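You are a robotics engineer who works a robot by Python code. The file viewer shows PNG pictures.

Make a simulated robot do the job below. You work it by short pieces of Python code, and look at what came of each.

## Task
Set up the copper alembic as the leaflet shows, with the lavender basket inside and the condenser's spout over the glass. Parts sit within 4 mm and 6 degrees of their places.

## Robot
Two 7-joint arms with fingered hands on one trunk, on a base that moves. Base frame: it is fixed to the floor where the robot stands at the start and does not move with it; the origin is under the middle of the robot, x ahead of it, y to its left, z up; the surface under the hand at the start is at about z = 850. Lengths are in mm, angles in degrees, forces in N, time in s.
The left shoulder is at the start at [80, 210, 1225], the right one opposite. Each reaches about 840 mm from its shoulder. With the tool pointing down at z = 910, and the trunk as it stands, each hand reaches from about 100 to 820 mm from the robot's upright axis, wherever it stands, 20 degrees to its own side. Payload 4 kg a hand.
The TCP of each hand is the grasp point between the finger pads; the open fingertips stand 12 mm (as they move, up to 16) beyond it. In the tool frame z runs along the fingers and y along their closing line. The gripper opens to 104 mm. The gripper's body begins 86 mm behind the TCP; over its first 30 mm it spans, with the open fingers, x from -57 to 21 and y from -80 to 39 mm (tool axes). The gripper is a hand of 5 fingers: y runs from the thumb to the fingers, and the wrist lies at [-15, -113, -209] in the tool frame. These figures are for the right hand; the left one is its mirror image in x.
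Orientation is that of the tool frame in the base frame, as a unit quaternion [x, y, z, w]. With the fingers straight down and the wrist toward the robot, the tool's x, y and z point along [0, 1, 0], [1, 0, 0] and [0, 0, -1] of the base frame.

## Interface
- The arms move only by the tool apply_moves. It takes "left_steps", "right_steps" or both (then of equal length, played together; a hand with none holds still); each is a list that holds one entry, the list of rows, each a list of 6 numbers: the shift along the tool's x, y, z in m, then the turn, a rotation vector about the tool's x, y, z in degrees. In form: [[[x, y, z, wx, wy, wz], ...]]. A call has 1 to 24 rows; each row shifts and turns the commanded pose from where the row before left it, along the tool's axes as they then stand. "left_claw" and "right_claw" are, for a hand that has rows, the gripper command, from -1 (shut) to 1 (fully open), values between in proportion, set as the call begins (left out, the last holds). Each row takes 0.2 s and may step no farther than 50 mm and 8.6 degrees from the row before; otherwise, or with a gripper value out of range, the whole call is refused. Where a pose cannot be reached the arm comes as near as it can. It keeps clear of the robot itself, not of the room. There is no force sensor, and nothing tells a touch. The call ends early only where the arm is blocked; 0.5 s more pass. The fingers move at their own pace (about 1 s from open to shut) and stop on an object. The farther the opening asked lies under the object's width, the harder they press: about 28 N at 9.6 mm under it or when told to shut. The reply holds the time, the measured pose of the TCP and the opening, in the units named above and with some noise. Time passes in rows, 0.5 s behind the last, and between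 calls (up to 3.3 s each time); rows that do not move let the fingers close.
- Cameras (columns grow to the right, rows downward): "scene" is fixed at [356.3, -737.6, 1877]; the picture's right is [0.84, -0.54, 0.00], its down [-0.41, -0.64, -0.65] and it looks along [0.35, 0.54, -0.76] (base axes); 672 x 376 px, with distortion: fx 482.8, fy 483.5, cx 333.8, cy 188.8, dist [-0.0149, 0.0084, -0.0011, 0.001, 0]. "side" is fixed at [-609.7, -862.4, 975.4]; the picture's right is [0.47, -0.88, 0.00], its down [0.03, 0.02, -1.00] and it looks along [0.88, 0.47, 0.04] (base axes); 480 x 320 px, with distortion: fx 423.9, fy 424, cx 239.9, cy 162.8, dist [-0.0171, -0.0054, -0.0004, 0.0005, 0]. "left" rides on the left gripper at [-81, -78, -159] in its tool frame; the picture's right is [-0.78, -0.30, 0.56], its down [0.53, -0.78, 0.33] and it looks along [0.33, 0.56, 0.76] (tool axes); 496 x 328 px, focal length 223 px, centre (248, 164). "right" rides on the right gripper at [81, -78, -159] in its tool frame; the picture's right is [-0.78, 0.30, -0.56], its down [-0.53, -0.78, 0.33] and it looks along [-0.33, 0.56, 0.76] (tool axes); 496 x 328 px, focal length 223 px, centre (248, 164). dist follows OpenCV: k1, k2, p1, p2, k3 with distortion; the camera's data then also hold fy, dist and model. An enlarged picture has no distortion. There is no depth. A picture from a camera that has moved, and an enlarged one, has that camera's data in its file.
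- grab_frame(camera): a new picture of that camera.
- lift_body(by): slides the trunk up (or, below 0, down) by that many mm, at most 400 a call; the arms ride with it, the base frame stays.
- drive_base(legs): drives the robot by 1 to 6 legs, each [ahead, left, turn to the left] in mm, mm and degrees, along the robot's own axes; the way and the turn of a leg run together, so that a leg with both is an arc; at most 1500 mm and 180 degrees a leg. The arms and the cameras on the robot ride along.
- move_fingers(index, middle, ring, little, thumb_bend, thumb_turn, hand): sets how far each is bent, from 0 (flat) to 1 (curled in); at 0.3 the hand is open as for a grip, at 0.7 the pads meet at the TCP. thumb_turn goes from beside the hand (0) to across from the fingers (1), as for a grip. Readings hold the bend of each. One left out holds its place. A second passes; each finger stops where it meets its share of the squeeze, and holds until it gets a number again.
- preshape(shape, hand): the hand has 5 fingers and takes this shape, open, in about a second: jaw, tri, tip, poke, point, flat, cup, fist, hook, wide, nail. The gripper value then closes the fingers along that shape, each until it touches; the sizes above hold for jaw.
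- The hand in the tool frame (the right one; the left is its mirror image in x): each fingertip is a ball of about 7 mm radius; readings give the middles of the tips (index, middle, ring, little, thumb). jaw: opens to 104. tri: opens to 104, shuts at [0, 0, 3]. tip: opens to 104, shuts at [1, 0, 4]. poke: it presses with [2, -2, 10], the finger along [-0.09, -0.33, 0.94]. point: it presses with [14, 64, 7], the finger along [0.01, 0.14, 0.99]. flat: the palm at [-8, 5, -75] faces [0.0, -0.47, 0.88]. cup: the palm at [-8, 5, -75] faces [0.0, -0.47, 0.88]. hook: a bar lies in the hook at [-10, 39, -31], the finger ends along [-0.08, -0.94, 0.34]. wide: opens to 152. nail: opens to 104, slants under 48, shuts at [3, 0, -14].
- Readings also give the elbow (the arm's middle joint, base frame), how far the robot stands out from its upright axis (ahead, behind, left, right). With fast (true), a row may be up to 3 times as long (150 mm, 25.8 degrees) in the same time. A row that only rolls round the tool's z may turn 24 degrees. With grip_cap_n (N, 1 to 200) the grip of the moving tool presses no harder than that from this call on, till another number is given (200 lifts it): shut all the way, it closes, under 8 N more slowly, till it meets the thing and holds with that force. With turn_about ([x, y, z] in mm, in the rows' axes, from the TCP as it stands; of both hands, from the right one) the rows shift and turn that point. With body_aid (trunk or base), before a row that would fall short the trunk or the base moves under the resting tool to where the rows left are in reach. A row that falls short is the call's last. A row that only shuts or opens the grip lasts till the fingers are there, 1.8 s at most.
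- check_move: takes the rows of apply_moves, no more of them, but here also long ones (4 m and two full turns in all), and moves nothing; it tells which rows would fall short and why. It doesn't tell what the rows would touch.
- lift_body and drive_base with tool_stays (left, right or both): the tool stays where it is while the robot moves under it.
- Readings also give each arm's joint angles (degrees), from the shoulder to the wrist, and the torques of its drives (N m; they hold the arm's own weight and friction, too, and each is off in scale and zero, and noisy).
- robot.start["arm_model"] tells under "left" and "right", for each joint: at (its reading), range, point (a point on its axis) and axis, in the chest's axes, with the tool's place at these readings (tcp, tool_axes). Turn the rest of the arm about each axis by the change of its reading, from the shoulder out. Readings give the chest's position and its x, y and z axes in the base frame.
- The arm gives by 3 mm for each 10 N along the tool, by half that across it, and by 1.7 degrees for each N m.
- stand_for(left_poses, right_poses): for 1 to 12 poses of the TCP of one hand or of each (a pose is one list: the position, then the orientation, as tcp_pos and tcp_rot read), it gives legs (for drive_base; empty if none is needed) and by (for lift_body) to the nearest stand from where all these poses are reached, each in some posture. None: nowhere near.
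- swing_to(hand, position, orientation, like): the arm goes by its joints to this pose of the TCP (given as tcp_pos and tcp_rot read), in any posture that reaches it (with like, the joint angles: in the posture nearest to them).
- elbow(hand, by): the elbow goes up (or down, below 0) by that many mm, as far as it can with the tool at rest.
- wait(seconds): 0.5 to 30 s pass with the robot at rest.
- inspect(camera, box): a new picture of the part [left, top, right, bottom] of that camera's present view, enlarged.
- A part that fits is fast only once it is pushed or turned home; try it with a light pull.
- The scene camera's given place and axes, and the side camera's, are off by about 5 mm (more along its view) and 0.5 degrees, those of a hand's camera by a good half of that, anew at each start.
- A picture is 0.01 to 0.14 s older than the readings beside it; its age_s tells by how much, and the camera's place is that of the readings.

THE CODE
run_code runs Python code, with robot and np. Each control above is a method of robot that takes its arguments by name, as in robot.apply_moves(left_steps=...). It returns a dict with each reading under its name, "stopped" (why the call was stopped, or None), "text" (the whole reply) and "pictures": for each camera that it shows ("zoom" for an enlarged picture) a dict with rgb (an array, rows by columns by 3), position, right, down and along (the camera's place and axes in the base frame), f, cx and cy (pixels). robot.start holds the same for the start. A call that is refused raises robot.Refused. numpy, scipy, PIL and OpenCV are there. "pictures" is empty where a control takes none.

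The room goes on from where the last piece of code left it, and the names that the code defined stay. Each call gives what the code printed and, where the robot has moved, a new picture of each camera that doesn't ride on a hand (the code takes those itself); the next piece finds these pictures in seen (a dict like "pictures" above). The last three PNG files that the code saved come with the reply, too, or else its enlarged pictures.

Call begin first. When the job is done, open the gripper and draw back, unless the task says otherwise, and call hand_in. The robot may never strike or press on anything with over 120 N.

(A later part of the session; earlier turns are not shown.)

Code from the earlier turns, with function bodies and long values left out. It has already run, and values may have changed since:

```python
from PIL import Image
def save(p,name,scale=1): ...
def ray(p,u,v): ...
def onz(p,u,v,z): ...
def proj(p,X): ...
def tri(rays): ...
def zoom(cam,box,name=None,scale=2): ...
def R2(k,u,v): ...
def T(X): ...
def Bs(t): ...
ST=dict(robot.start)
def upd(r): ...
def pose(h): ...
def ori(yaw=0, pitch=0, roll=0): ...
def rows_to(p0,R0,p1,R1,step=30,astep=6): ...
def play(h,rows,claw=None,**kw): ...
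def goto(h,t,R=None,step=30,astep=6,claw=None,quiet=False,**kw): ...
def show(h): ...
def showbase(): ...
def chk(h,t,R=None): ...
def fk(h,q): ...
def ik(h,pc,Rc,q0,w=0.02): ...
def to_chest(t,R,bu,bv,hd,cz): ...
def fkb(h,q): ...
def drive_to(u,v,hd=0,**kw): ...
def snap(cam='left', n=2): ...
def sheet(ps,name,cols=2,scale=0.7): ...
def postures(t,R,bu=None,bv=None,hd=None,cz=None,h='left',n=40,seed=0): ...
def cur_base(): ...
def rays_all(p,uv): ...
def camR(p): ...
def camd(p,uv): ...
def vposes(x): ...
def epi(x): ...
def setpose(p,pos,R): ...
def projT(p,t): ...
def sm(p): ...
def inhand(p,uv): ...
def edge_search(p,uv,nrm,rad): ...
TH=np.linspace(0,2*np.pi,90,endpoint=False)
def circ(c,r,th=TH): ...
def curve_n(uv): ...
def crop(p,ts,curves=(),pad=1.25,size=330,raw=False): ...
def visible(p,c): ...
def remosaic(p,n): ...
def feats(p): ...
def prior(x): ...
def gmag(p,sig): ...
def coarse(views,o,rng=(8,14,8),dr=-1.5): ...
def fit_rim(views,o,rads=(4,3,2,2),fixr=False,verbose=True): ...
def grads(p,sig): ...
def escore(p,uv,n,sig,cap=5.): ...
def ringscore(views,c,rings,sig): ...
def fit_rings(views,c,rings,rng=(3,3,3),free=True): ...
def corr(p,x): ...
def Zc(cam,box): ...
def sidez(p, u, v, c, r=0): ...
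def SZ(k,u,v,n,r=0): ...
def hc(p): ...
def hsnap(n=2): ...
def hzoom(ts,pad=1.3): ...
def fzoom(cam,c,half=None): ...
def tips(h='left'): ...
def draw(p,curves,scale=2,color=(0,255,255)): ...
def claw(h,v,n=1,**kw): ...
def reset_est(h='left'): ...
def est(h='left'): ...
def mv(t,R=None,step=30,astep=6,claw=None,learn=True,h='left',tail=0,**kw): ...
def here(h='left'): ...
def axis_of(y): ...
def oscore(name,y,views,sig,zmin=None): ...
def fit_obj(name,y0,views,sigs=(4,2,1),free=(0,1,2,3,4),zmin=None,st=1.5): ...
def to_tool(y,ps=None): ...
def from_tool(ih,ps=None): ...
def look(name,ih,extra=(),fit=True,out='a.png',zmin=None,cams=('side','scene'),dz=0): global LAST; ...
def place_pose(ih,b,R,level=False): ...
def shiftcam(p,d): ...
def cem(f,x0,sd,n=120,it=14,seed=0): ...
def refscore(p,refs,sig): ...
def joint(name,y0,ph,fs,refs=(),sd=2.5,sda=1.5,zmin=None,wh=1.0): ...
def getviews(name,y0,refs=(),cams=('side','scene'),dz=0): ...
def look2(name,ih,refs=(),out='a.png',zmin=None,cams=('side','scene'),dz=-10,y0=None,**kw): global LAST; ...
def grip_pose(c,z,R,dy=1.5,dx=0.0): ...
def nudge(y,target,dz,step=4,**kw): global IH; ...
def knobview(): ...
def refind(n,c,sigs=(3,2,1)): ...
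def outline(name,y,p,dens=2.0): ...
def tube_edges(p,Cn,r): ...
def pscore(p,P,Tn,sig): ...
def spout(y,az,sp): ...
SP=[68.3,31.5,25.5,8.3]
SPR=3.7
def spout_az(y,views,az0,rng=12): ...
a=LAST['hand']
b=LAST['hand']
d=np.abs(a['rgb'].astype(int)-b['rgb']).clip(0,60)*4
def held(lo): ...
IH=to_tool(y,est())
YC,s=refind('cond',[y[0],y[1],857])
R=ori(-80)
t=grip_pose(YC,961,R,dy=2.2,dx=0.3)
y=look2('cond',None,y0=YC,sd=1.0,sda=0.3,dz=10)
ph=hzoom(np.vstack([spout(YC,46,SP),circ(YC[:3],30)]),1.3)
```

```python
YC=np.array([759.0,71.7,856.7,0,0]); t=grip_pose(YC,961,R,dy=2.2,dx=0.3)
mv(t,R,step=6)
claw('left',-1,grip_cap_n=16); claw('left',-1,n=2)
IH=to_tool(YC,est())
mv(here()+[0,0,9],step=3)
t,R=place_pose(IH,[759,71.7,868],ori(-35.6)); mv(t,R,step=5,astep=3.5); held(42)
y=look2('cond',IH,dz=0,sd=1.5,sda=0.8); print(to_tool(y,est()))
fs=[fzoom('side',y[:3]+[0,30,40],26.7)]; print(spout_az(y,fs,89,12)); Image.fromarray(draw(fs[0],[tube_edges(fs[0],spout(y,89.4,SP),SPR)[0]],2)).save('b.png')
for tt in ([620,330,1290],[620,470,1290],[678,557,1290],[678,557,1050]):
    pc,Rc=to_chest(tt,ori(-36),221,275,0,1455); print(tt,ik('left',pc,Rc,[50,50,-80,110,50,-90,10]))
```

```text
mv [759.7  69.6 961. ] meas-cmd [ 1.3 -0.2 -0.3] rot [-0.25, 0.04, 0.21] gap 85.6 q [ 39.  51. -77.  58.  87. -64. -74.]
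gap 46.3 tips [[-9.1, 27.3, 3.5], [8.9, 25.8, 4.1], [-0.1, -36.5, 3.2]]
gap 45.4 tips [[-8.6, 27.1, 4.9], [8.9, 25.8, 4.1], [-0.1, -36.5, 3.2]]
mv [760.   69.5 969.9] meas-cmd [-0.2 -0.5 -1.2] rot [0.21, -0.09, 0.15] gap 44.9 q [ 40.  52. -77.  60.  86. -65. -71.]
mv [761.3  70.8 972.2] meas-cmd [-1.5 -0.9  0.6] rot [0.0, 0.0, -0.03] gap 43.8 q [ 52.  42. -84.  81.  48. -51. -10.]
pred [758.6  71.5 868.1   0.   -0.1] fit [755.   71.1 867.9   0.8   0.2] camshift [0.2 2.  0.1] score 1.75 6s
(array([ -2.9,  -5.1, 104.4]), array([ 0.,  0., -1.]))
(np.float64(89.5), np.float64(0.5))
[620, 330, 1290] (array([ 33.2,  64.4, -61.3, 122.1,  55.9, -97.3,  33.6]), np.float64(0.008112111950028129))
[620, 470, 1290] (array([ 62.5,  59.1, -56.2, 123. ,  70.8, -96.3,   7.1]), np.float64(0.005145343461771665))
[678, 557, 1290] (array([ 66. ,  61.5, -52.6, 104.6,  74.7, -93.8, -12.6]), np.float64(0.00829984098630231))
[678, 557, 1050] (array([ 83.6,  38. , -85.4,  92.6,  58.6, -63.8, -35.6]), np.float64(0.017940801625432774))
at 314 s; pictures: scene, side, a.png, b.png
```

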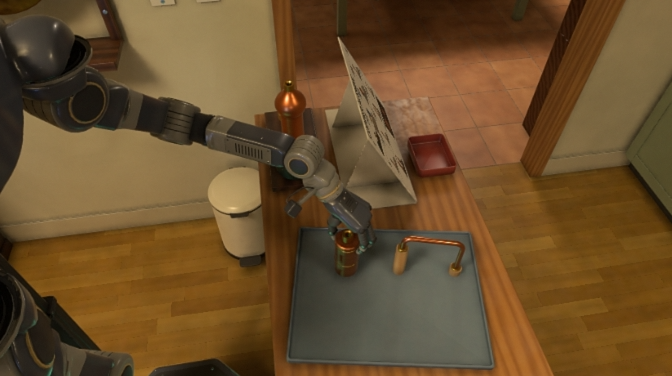

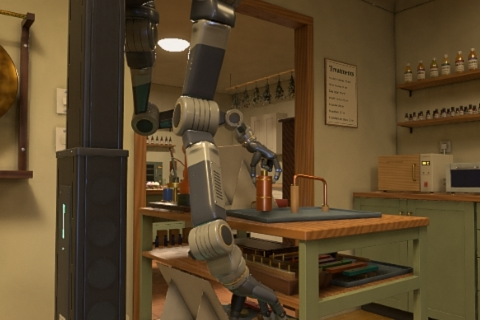

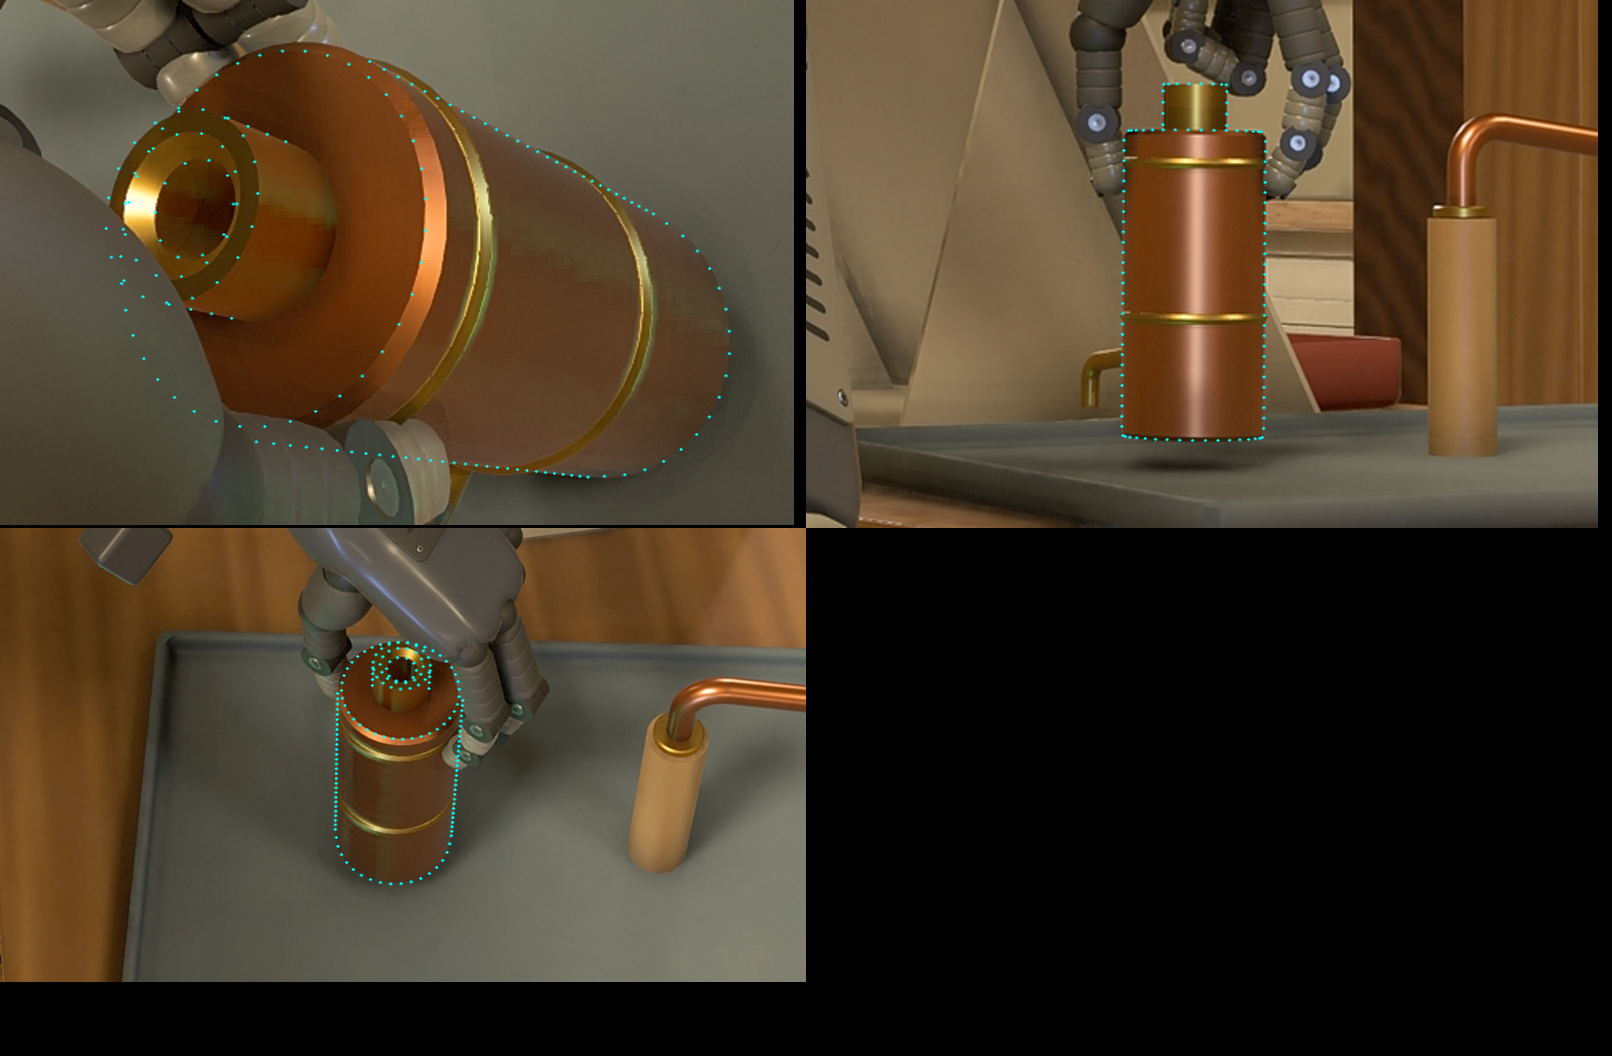

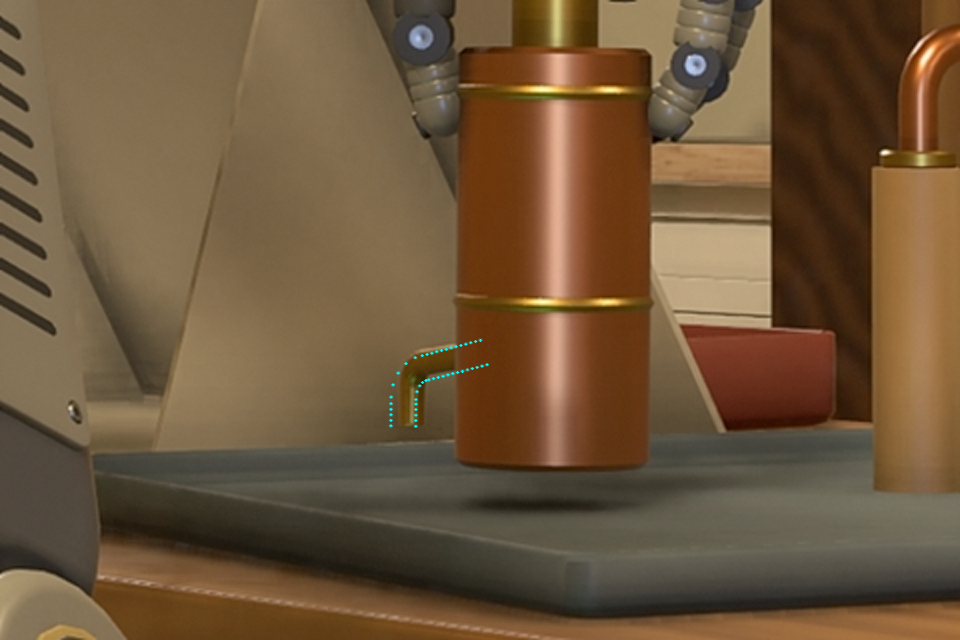

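```python
IH=to_tool(y,est())
mv(here()+[0,0,-8],step=3)
def handcam_tool(box):
    # enlarged hand picture, with the camera placed as if the tool stood at a fixed reference pose
    p=hc(robot.inspect(camera='left',box=box)['pictures']['zoom']); p['mask']=False
    if 'CAMT' not in globals():
        pp,R=pose('left'); globals()['CAMT']=(R.inv().apply(p['position']-pp),R.inv()*camR(p))
    Rr=ori(0); return setpose(p,Bs([0,0,0])+Rr.apply(CAMT[0]),Rr*CAMT[1])
REF=(np.zeros(3),ori(0))
def inhand_fit(name,ih,box=[205,160,325,240],sigs=(3,1.5,1)):
    p=handcam_tool(box); y0=from_tool(ih,REF); yy,s=fit_obj(name,y0,[p],sigs=sigs,free=(0,1,3,4)); top=yy[:3]+axis_of(yy)*100
    return p,yy,top
for k in range(4):
    p,yy,top=inhand_fit('cond',IH); np.set_printoptions(precision=2); print(ST['t'],'ahead,left at grip',top[:2],'lean',yy[3:],'gap',ST['left_finger_gap']); np.set_printoptions(precision=1)
    if k<3: upd(robot.wait(seconds=4))
Image.fromarray(draw(p,[outline('cond',yy,p,4)[0]],2)).save('a.png')
```

```text
mv [760.9  70.5 964.4] meas-cmd [-0.3  0.1 -2. ] rot [0.0, 0.0, -0.02] gap 43.8 q [ 52.  42. -85.  80.  48. -50. -11.]
315.1 ahead,left at grip [-2.94 -2.52] lean [0.43 0.85] gap 43.8
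319.1 ahead,left at grip [-2.94 -2.49] lean [0.42 0.65] gap 43.8
323.1 ahead,left at grip [-2.94 -2.08] lean [0.46 0.58] gap 43.5
327.1 ahead,left at grip [-2.86 -2.32] lean [0.47 0.58] gap 43.5
at 327 s; pictures: scene, side, a.png
```

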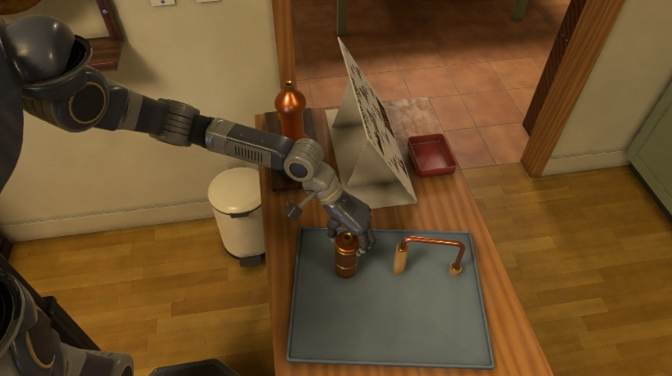

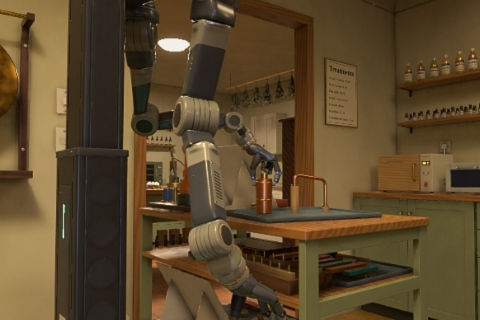

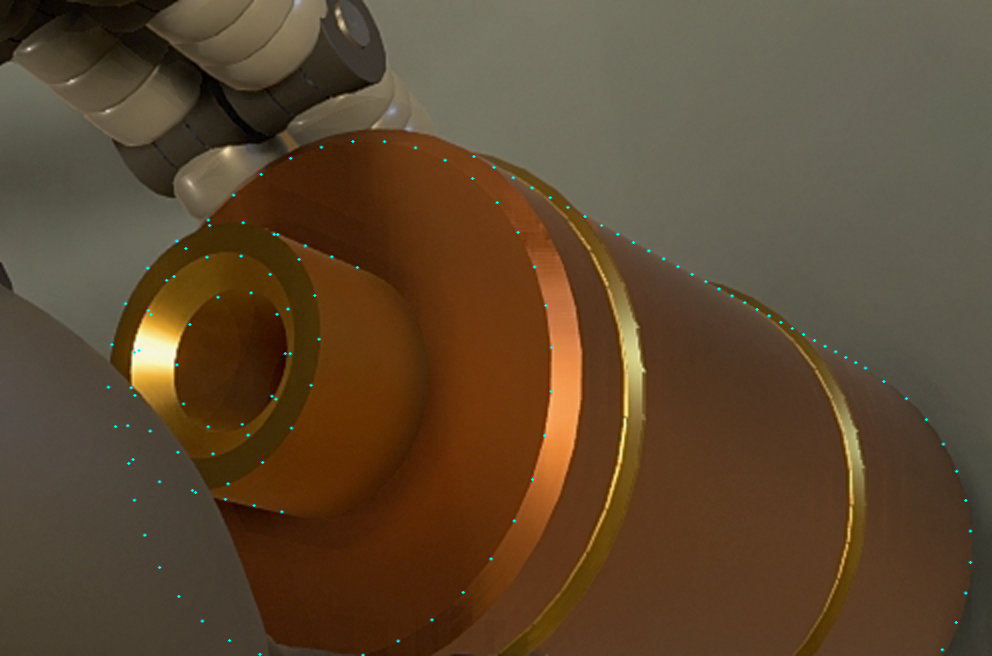

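```python
R=est()[1]
mv(here()+[0,0,50],step=10)
if held(40): mv([690,0,1130],step=15)
if held(40):
    upd(robot.lift_body(by=50)); reset_est(); show('left')
if held(40): mv([635,-20,1292],ori(-35),step=15)
p,yy,top=inhand_fit('cond',IH); print(top,yy[3:])
if held(40):
    drive_to(221,275,0); reset_est(); show('left')
    p,yy,top=inhand_fit('cond',IH); print(top,yy[3:])
```

```text
mv [ 760.9   70.6 1013.9] meas-cmd [ 0.1 -0.8  0. ] rot [0.0, 0.0, -0.02] gap 43.5 q [ 52.  46. -82.  86.  49. -56.  -6.]
mv [ 690    0 1130] meas-cmd [ 0.6 -0.9  1.8] rot [0.0, 0.0, -0.15] gap 43.6 q [ 45.  51. -77. 111.  44. -77.  18.]
left T [ 691.8   -0.7 1179.7] yaw/tiltV/tiltU [-35.6   0.    0. ] gap 43.6 q [ 44.7  51.8 -77.1 110.6  44.5 -77.3  17.7] elbow [ 463.3  305.7 1267.2]
mv [ 635  -20 1292] meas-cmd [-2.3 -2.   0.5] rot [0.09, 0.07, -0.05] gap 44.2 q [ 34.  65. -61. 122.  56. -97.  34.]
[-3.1 -2.2 -4.4] [0.4 0.5]
base [222.6 268.6] 0.10000000000000142 chest z 1455.6 out [466.0, 270.0, 450.0, 333.0]
left T [ 623.8  326.1 1292.1] yaw/tiltV/tiltU [-35.2   0.   -0.1] gap 45.0 q [ 34.   65.4 -61.3 122.3  56.5 -97.1  34.3] elbow [ 511.2  643.4 1322.7]
[-3.3 -2.2 -4.4] [ 0.1 -0.4]
at 338 s; pictures: scene, side, 680_zoom.png, 682_zoom.png
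```

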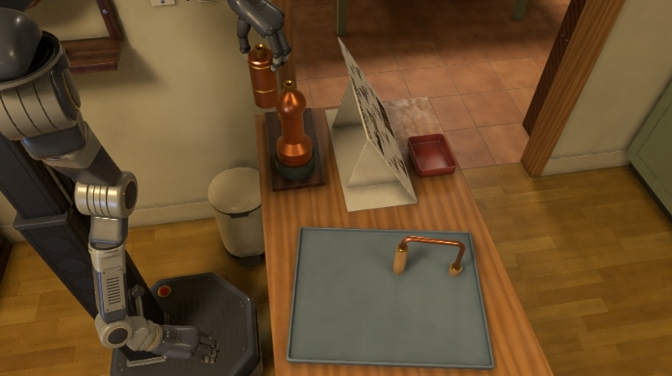

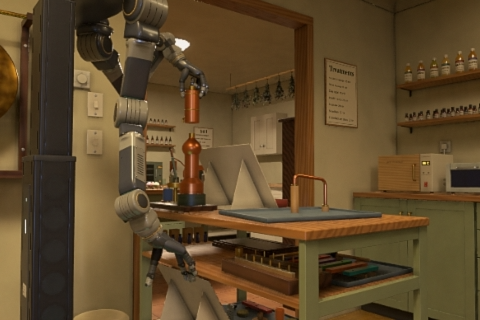

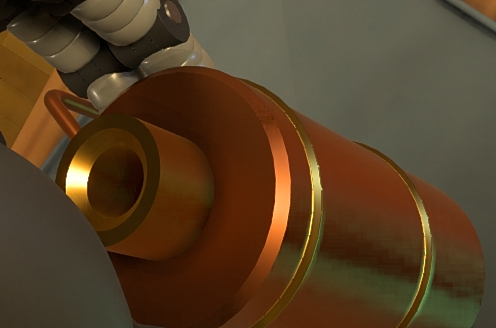

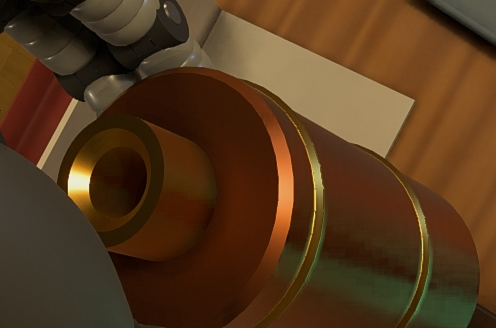

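```python
IH=to_tool(yy,REF)
STD=np.array([678.4,557.5,961.6]); stdrefs=[circ(STD,33.8),circ(STD,30.7),circ(STD+[0,0,-2.5],28.6)]
mv([625,550,1292],ori(-34),step=20)
t,R=place_pose(IH,[STD[0],STD[1]+3,1175],ori(-34)); mv(t,R,step=15)
t,R=place_pose(IH,[STD[0],STD[1]+2,1060],ori(-34)); mv(t,R,step=15)
if held(40):
    t,R=place_pose(IH,[STD[0],STD[1],977],ori(-34),level=True); mv(t,R,step=12)
show('left')
y=look2('cond',IH,stdrefs,dz=-15)
fs=[fzoom('side',y[:3]+[0,30,10],26.7)]; Image.fromarray(draw(fs[0],[tube_edges(fs[0],spout(y,89.4,SP),SPR)[0],stdrefs[0][::3]],2)).save('b.png')
```

```text
mv [ 625  550 1292] meas-cmd [ 0.1 -0.7  0.8] rot [0.16, -0.01, -0.21] gap 44.5 q [  73.   57.  -50.  116.   76. -100.   -9.]
mv [ 682.2  559.7 1279.4] meas-cmd [0.9 1.7 0.8] rot [0.09, 0.07, 0.15] gap 44.5 q [ 66.  58. -52. 105.  71. -94. -14.]
mv [ 682.2  558.7 1164.4] meas-cmd [ 0.6 -0.2 -1.1] rot [0.07, -0.09, 0.26] gap 44.5 q [ 74.  41. -64. 103.  59. -84. -26.]
mv [ 682.4  557.5 1081.4] meas-cmd [-0.8 -0.2  0.6] rot [-0.15, -0.0, 0.15] gap 44.5 q [ 79.  31. -70.  96.  53. -75. -37.]
left T [ 681.6  557.3 1082. ] yaw/tiltV/tiltU [-33.9  -0.2  -0.5] gap 44.5 q [ 79.1  31.4 -70.2  95.8  52.9 -75.2 -36.8] elbow [ 308.7  629.7 1197.9]
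pred [678.2 557.4 977.1  -0.    0. ] fit [677.7 559.6 977.3  -0.2  -0.2] camshift [-0.2  1.   1.2] score 1.88 7s
at 347 s; pictures: scene, side, a.png, b.png
```

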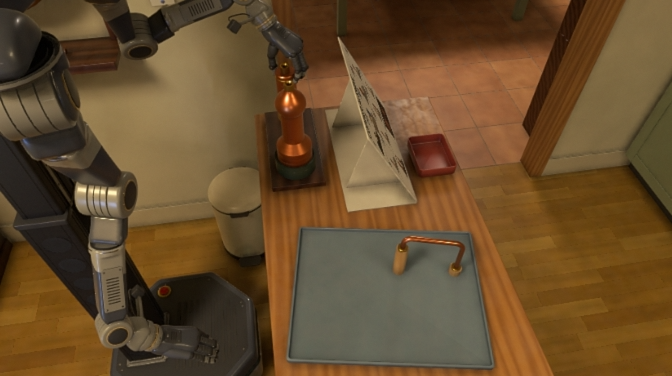

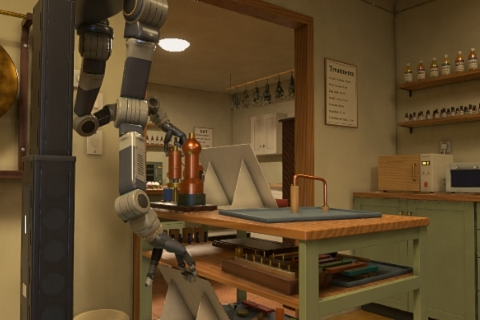

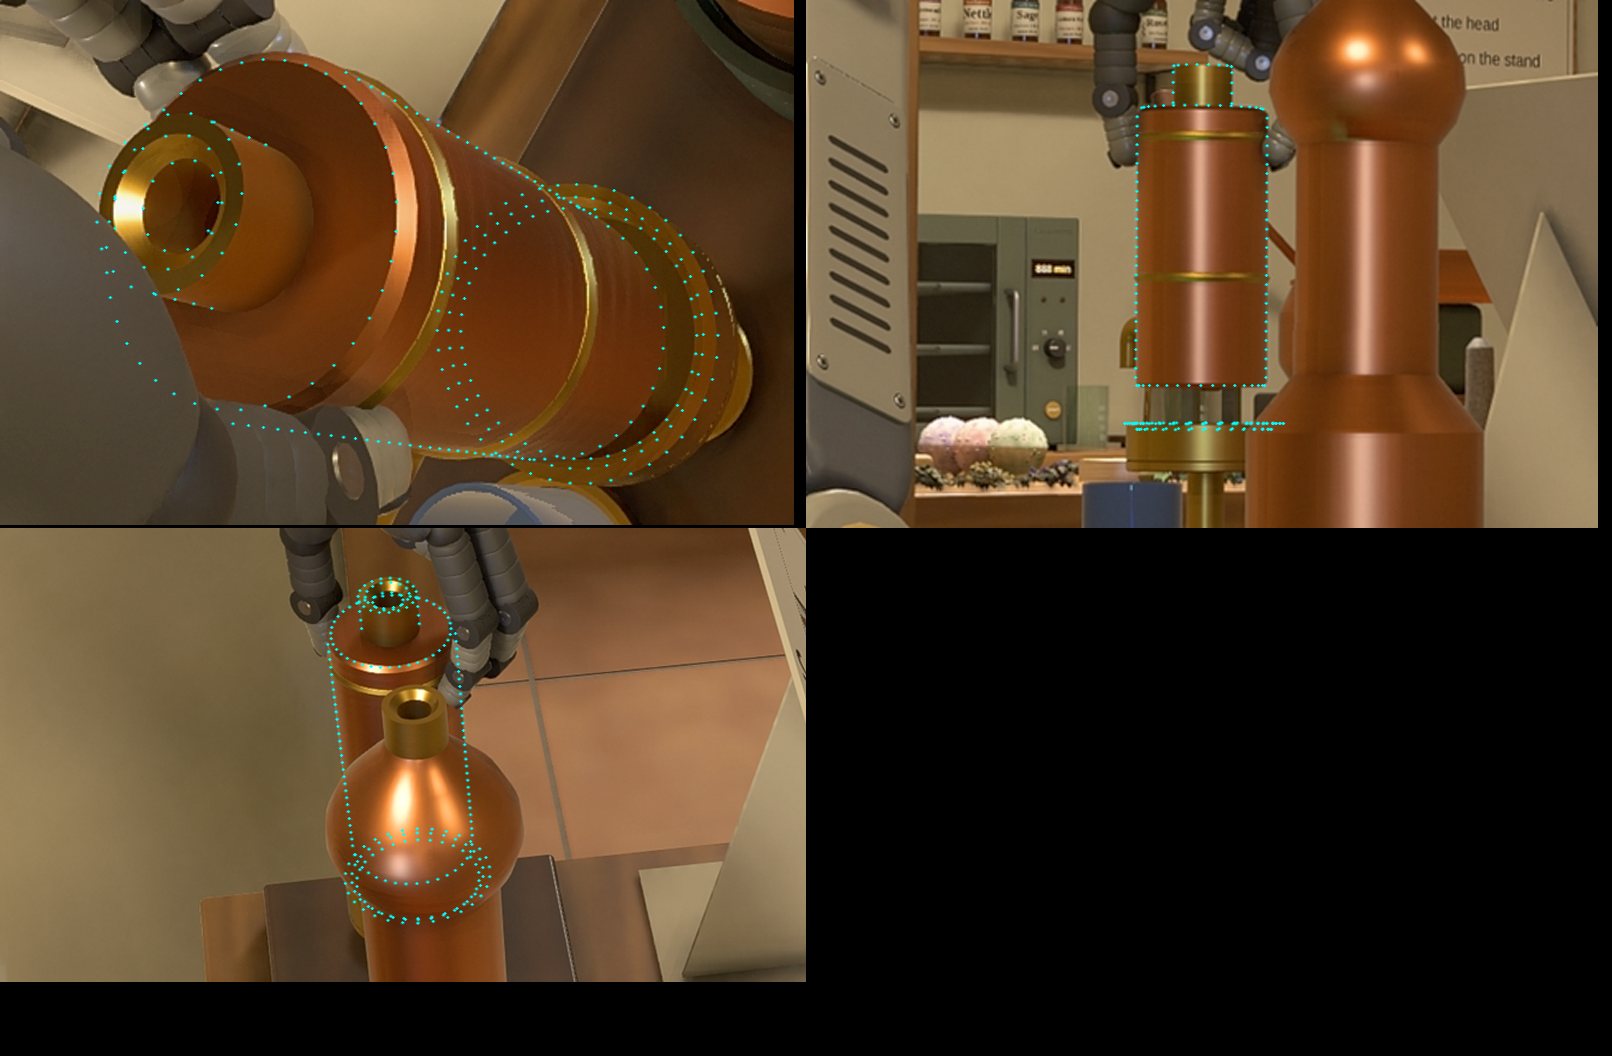

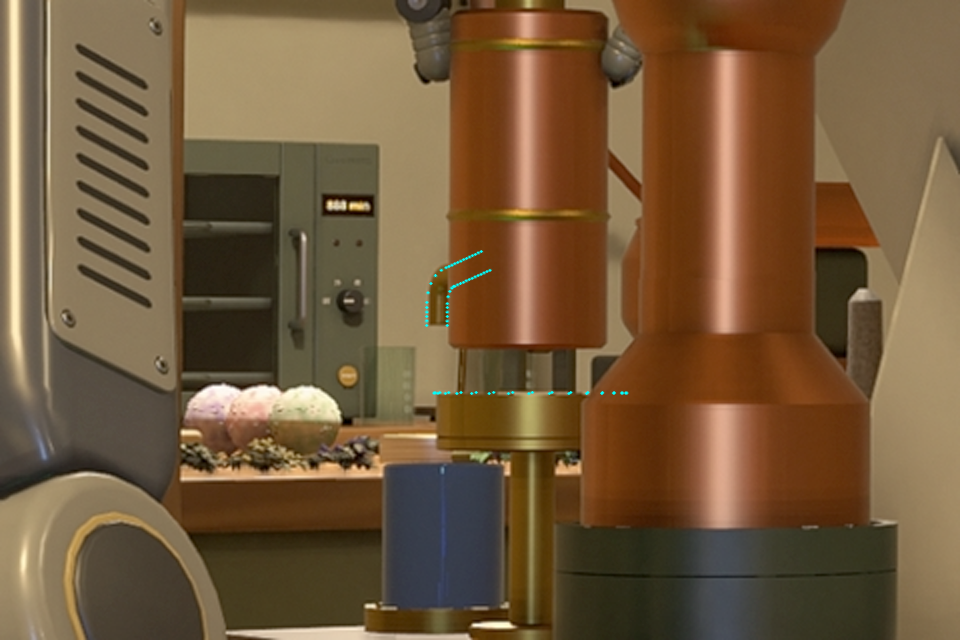

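```python
STD=np.array([678.9,557.0,961.6]); stdrefs=[circ(STD,33.8),circ(STD,30.7),circ(STD+[0,0,-2.5],28.6)]
nudge(y,STD,-12.5)
y=look2('cond',IH,stdrefs,dz=-15,sd=1.0,sda=0.4)
```

```text
mv [ 683.4  554.9 1069.1] meas-cmd [0.8 0.4 0. ] rot [-0.11, -0.0, 0.11] gap 44.5 q [ 79.  30. -71.  94.  52. -74. -38.]
pred [679.1 557.1 964.8  -0.2  -0.2] fit [679.1 556.2 967.1  -0.   -0.1] camshift [0.4 1.  1.8] score 1.84 8s
at 349 s; pictures: scene, side, a.png
```

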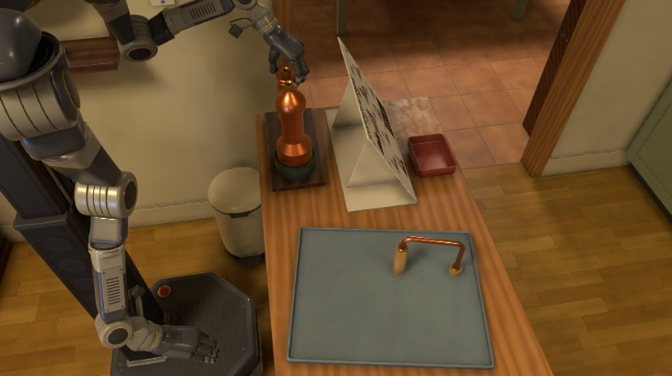

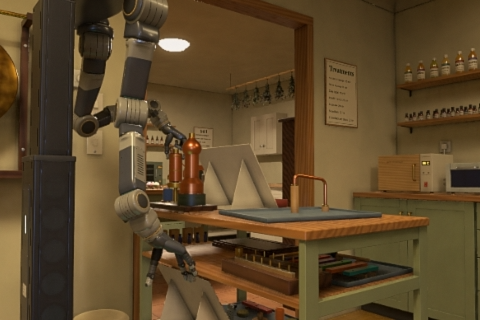

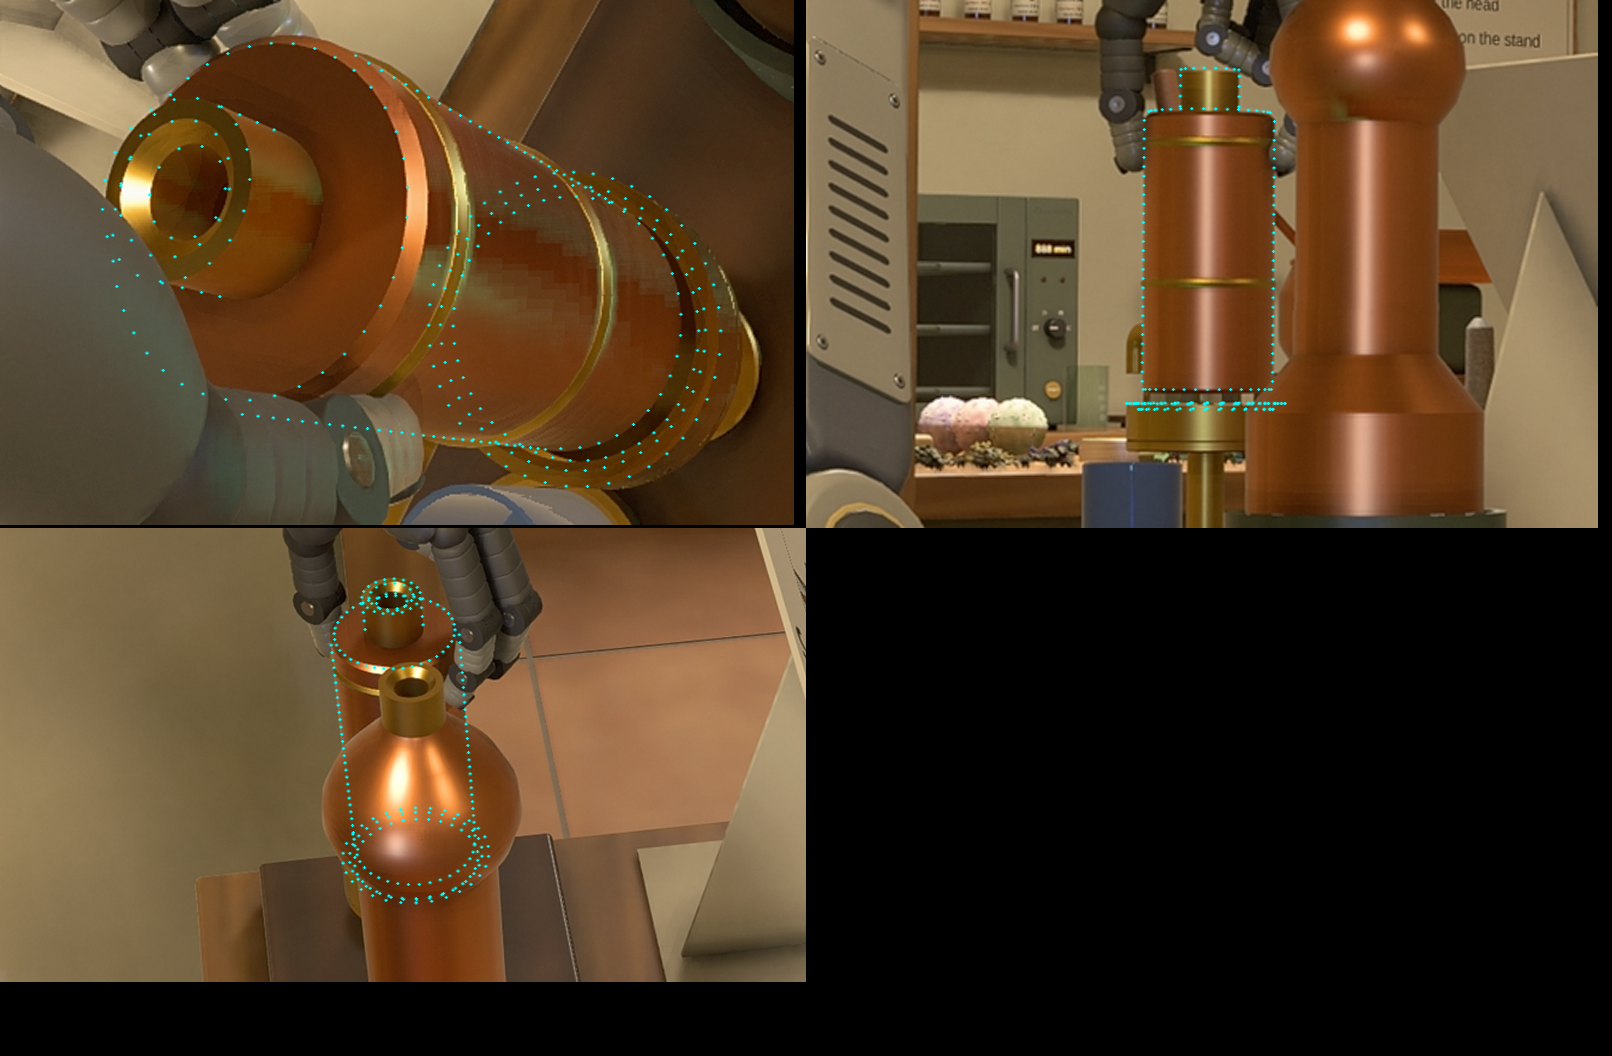

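```python
IH=to_tool(y-[0,0,0.8,0,0],est())
mv(here()+[-0.3,0.6,-2],step=2,learn=False); mv(here()+[0,0,-10],step=2,learn=False)
y=look2('cond',IH,stdrefs,dz=-15,sd=1.0,sda=0.4,zmin=963,out='b.png')
if y[2]<956.5 and np.hypot(y[3],y[4])<1.2:
    mv(here()+[0,0,-(y[2]-946.0)],step=2,learn=False)
    y=look2('cond',IH,stdrefs,dz=-15,sd=1.0,sda=0.4,zmin=963)
    fs=[fzoom('side',y[:3]+[0,30,10],26.7)]; Image.fromarray(draw(fs[0],[tube_edges(fs[0],spout(y,89.4,SP),SPR)[0],stdrefs[0][::3]],2)).save('c.png')
```

```text
mv [ 683.3  555.6 1067.1] meas-cmd [ 1.6 -0.5  1.9] rot [-0.08, -0.0, 0.08] gap 44.5 q [ 79.  30. -71.  94.  52. -74. -38.]
mv [ 683.3  555.6 1057.1] meas-cmd [1.2 0.7 0.5] rot [-0.08, -0.0, 0.08] gap 44.4 q [ 80.  30. -72.  93.  52. -72. -39.]
pred [678.8 556.8 954.3  -0.   -0.1] fit [679.7 557.3 954.7  -0.2  -0.1] camshift [0.  0.2 0.8] score 1.60 7s
mv [ 683.3  555.6 1048.4] meas-cmd [ 0.6 -0.8  2.9] rot [-0.1, -0.16, 0.08] gap 43.8 q [ 80.  29. -73.  92.  52. -71. -40.]
pred [678.8 556.8 945.6  -0.   -0.1] fit [679.5 557.9 947.1  -0.2  -0.7] camshift [-0.3 -1.   0.7] score 1.60 7s
at 352 s; pictures: scene, side, b.png, a.png, c.png
```

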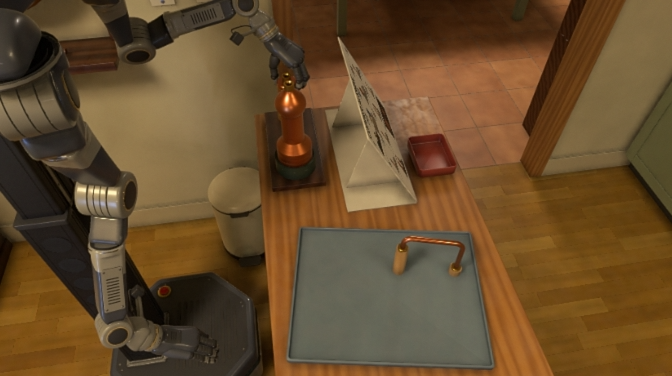

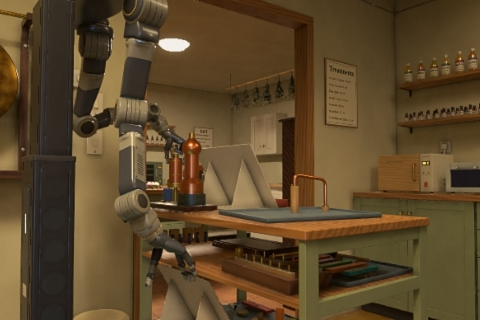

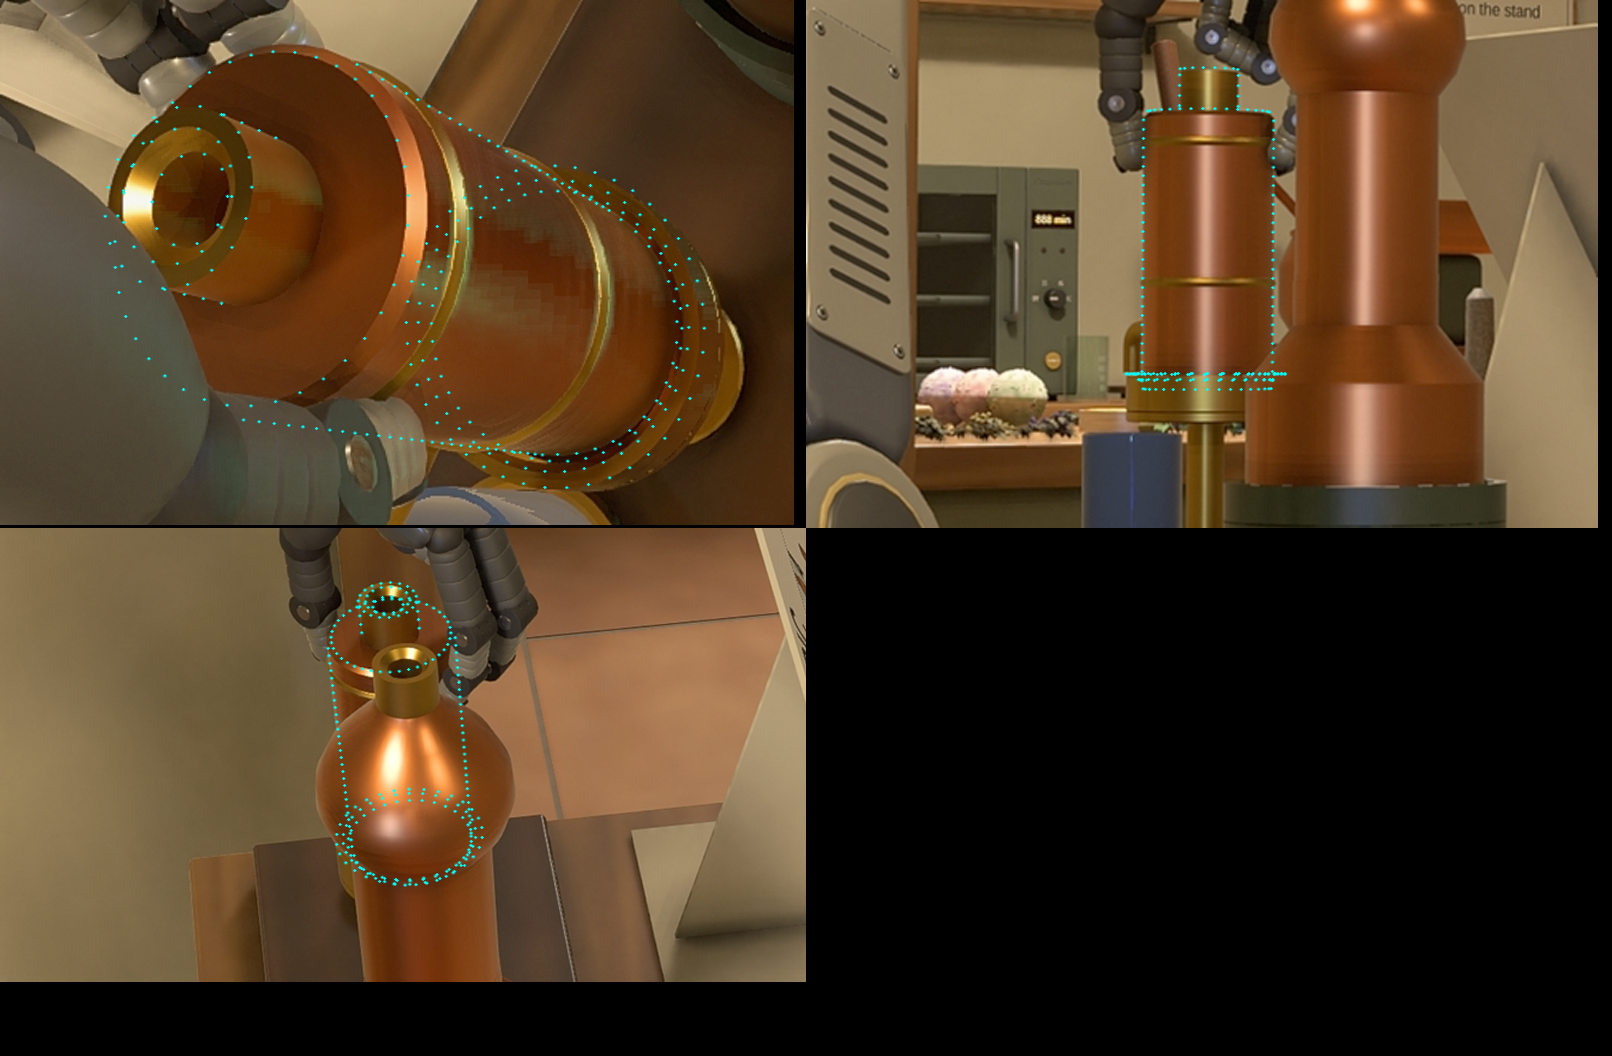

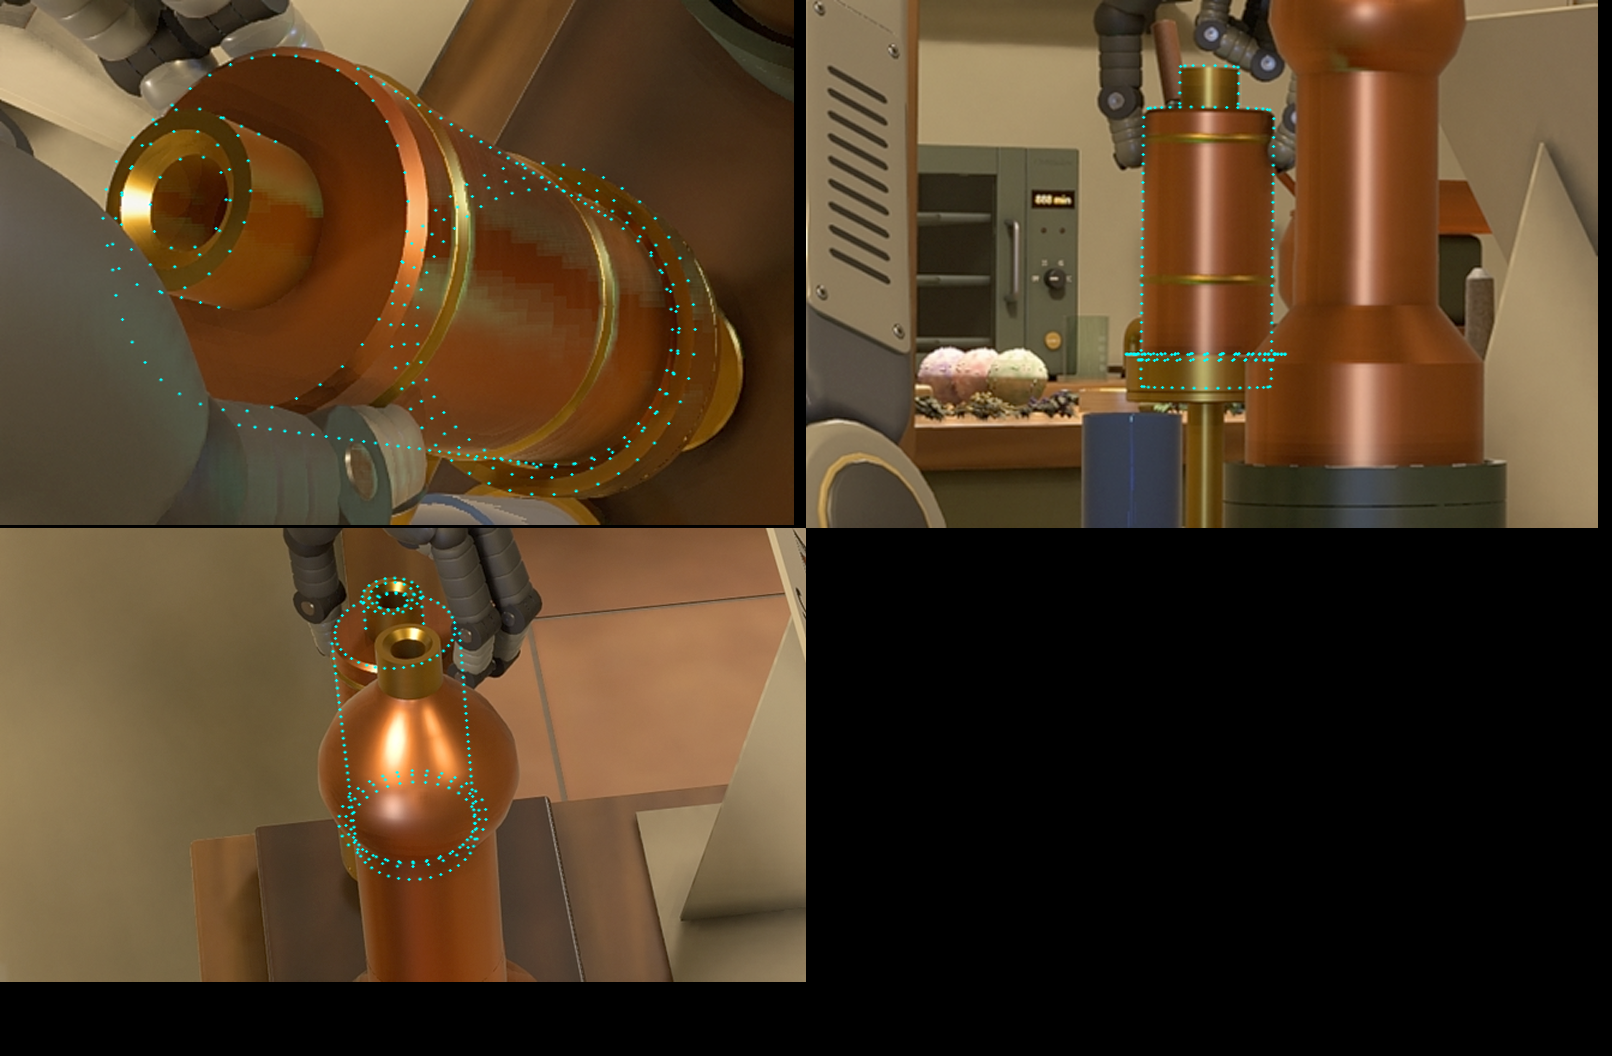

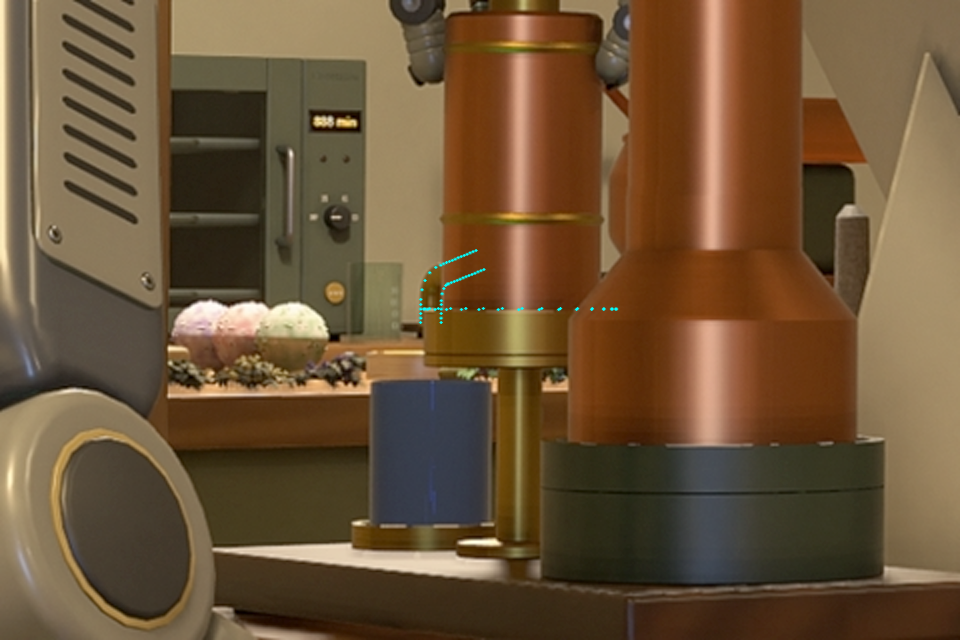

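```python
mv(here()+[-0.5,0,-0.7],step=1,learn=False)
claw('left',0.55); mv(here()+[0,0,30],step=8); mv(here()+[0,0,40],step=15)
y=look2('cond',IH,stdrefs,y0=[679,557.2,946.6,0,0],dz=0,sd=1.0,sda=0.3,zmin=963); YCON=y
mv([690,660,1130],ori(-45),step=20)
ph=hzoom(np.vstack([circ([679,625,935],28),circ([679,557,1000],30),circ([679,625,875],30)]),1.2)
az=spout_az(YCON,[ph],89,10); print(az)
Image.fromarray(draw(ph,[tube_edges(ph,spout(YCON,89.4,SP),SPR)[0],circ([679,624.5,935.5],21.7,TH[::2])],2)).save('b.png')
```

```text
mv [ 682.8  555.6 1047.7] meas-cmd [ 1.  -1.1  3.5] rot [0.08, -0.02, 0.19] gap 43.8 q [ 80.  29. -73.  92.  52. -71. -40.]
gap 81.5 tips [[-9.0, 47.8, 4.6], [9.7, 48.1, 3.6], [0.0, -48.3, 4.0]]
mv [ 682.8  555.6 1077.7] meas-cmd [ 1.2 -1.3  1.9] rot [-0.01, -0.09, 0.08] gap 81.5 q [ 79.  31. -71.  96.  52. -74. -36.]
mv [ 683.1  555.3 1118.2] meas-cmd [ 0.9 -1.   0.5] rot [-0.01, -0.07, 0.06] gap 81.5 q [ 76.  36. -68.  99.  56. -78. -31.]
pred [679.  557.2 946.6   0.    0. ] fit [679.5 557.6 946.9  -0.1  -0.3] camshift [0.6 0.9 1.6] score 1.68 6s
mv [ 690  660 1130] meas-cmd [ 1.8 -0.2  0.5] rot [-0.25, -0.04, 0.08] gap 81.5 q [ 75.  49. -60.  80.  74. -84. -56.]
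(np.float64(90.0), np.float64(0.66))
at 358 s; pictures: scene, side, a.png, b.png
```

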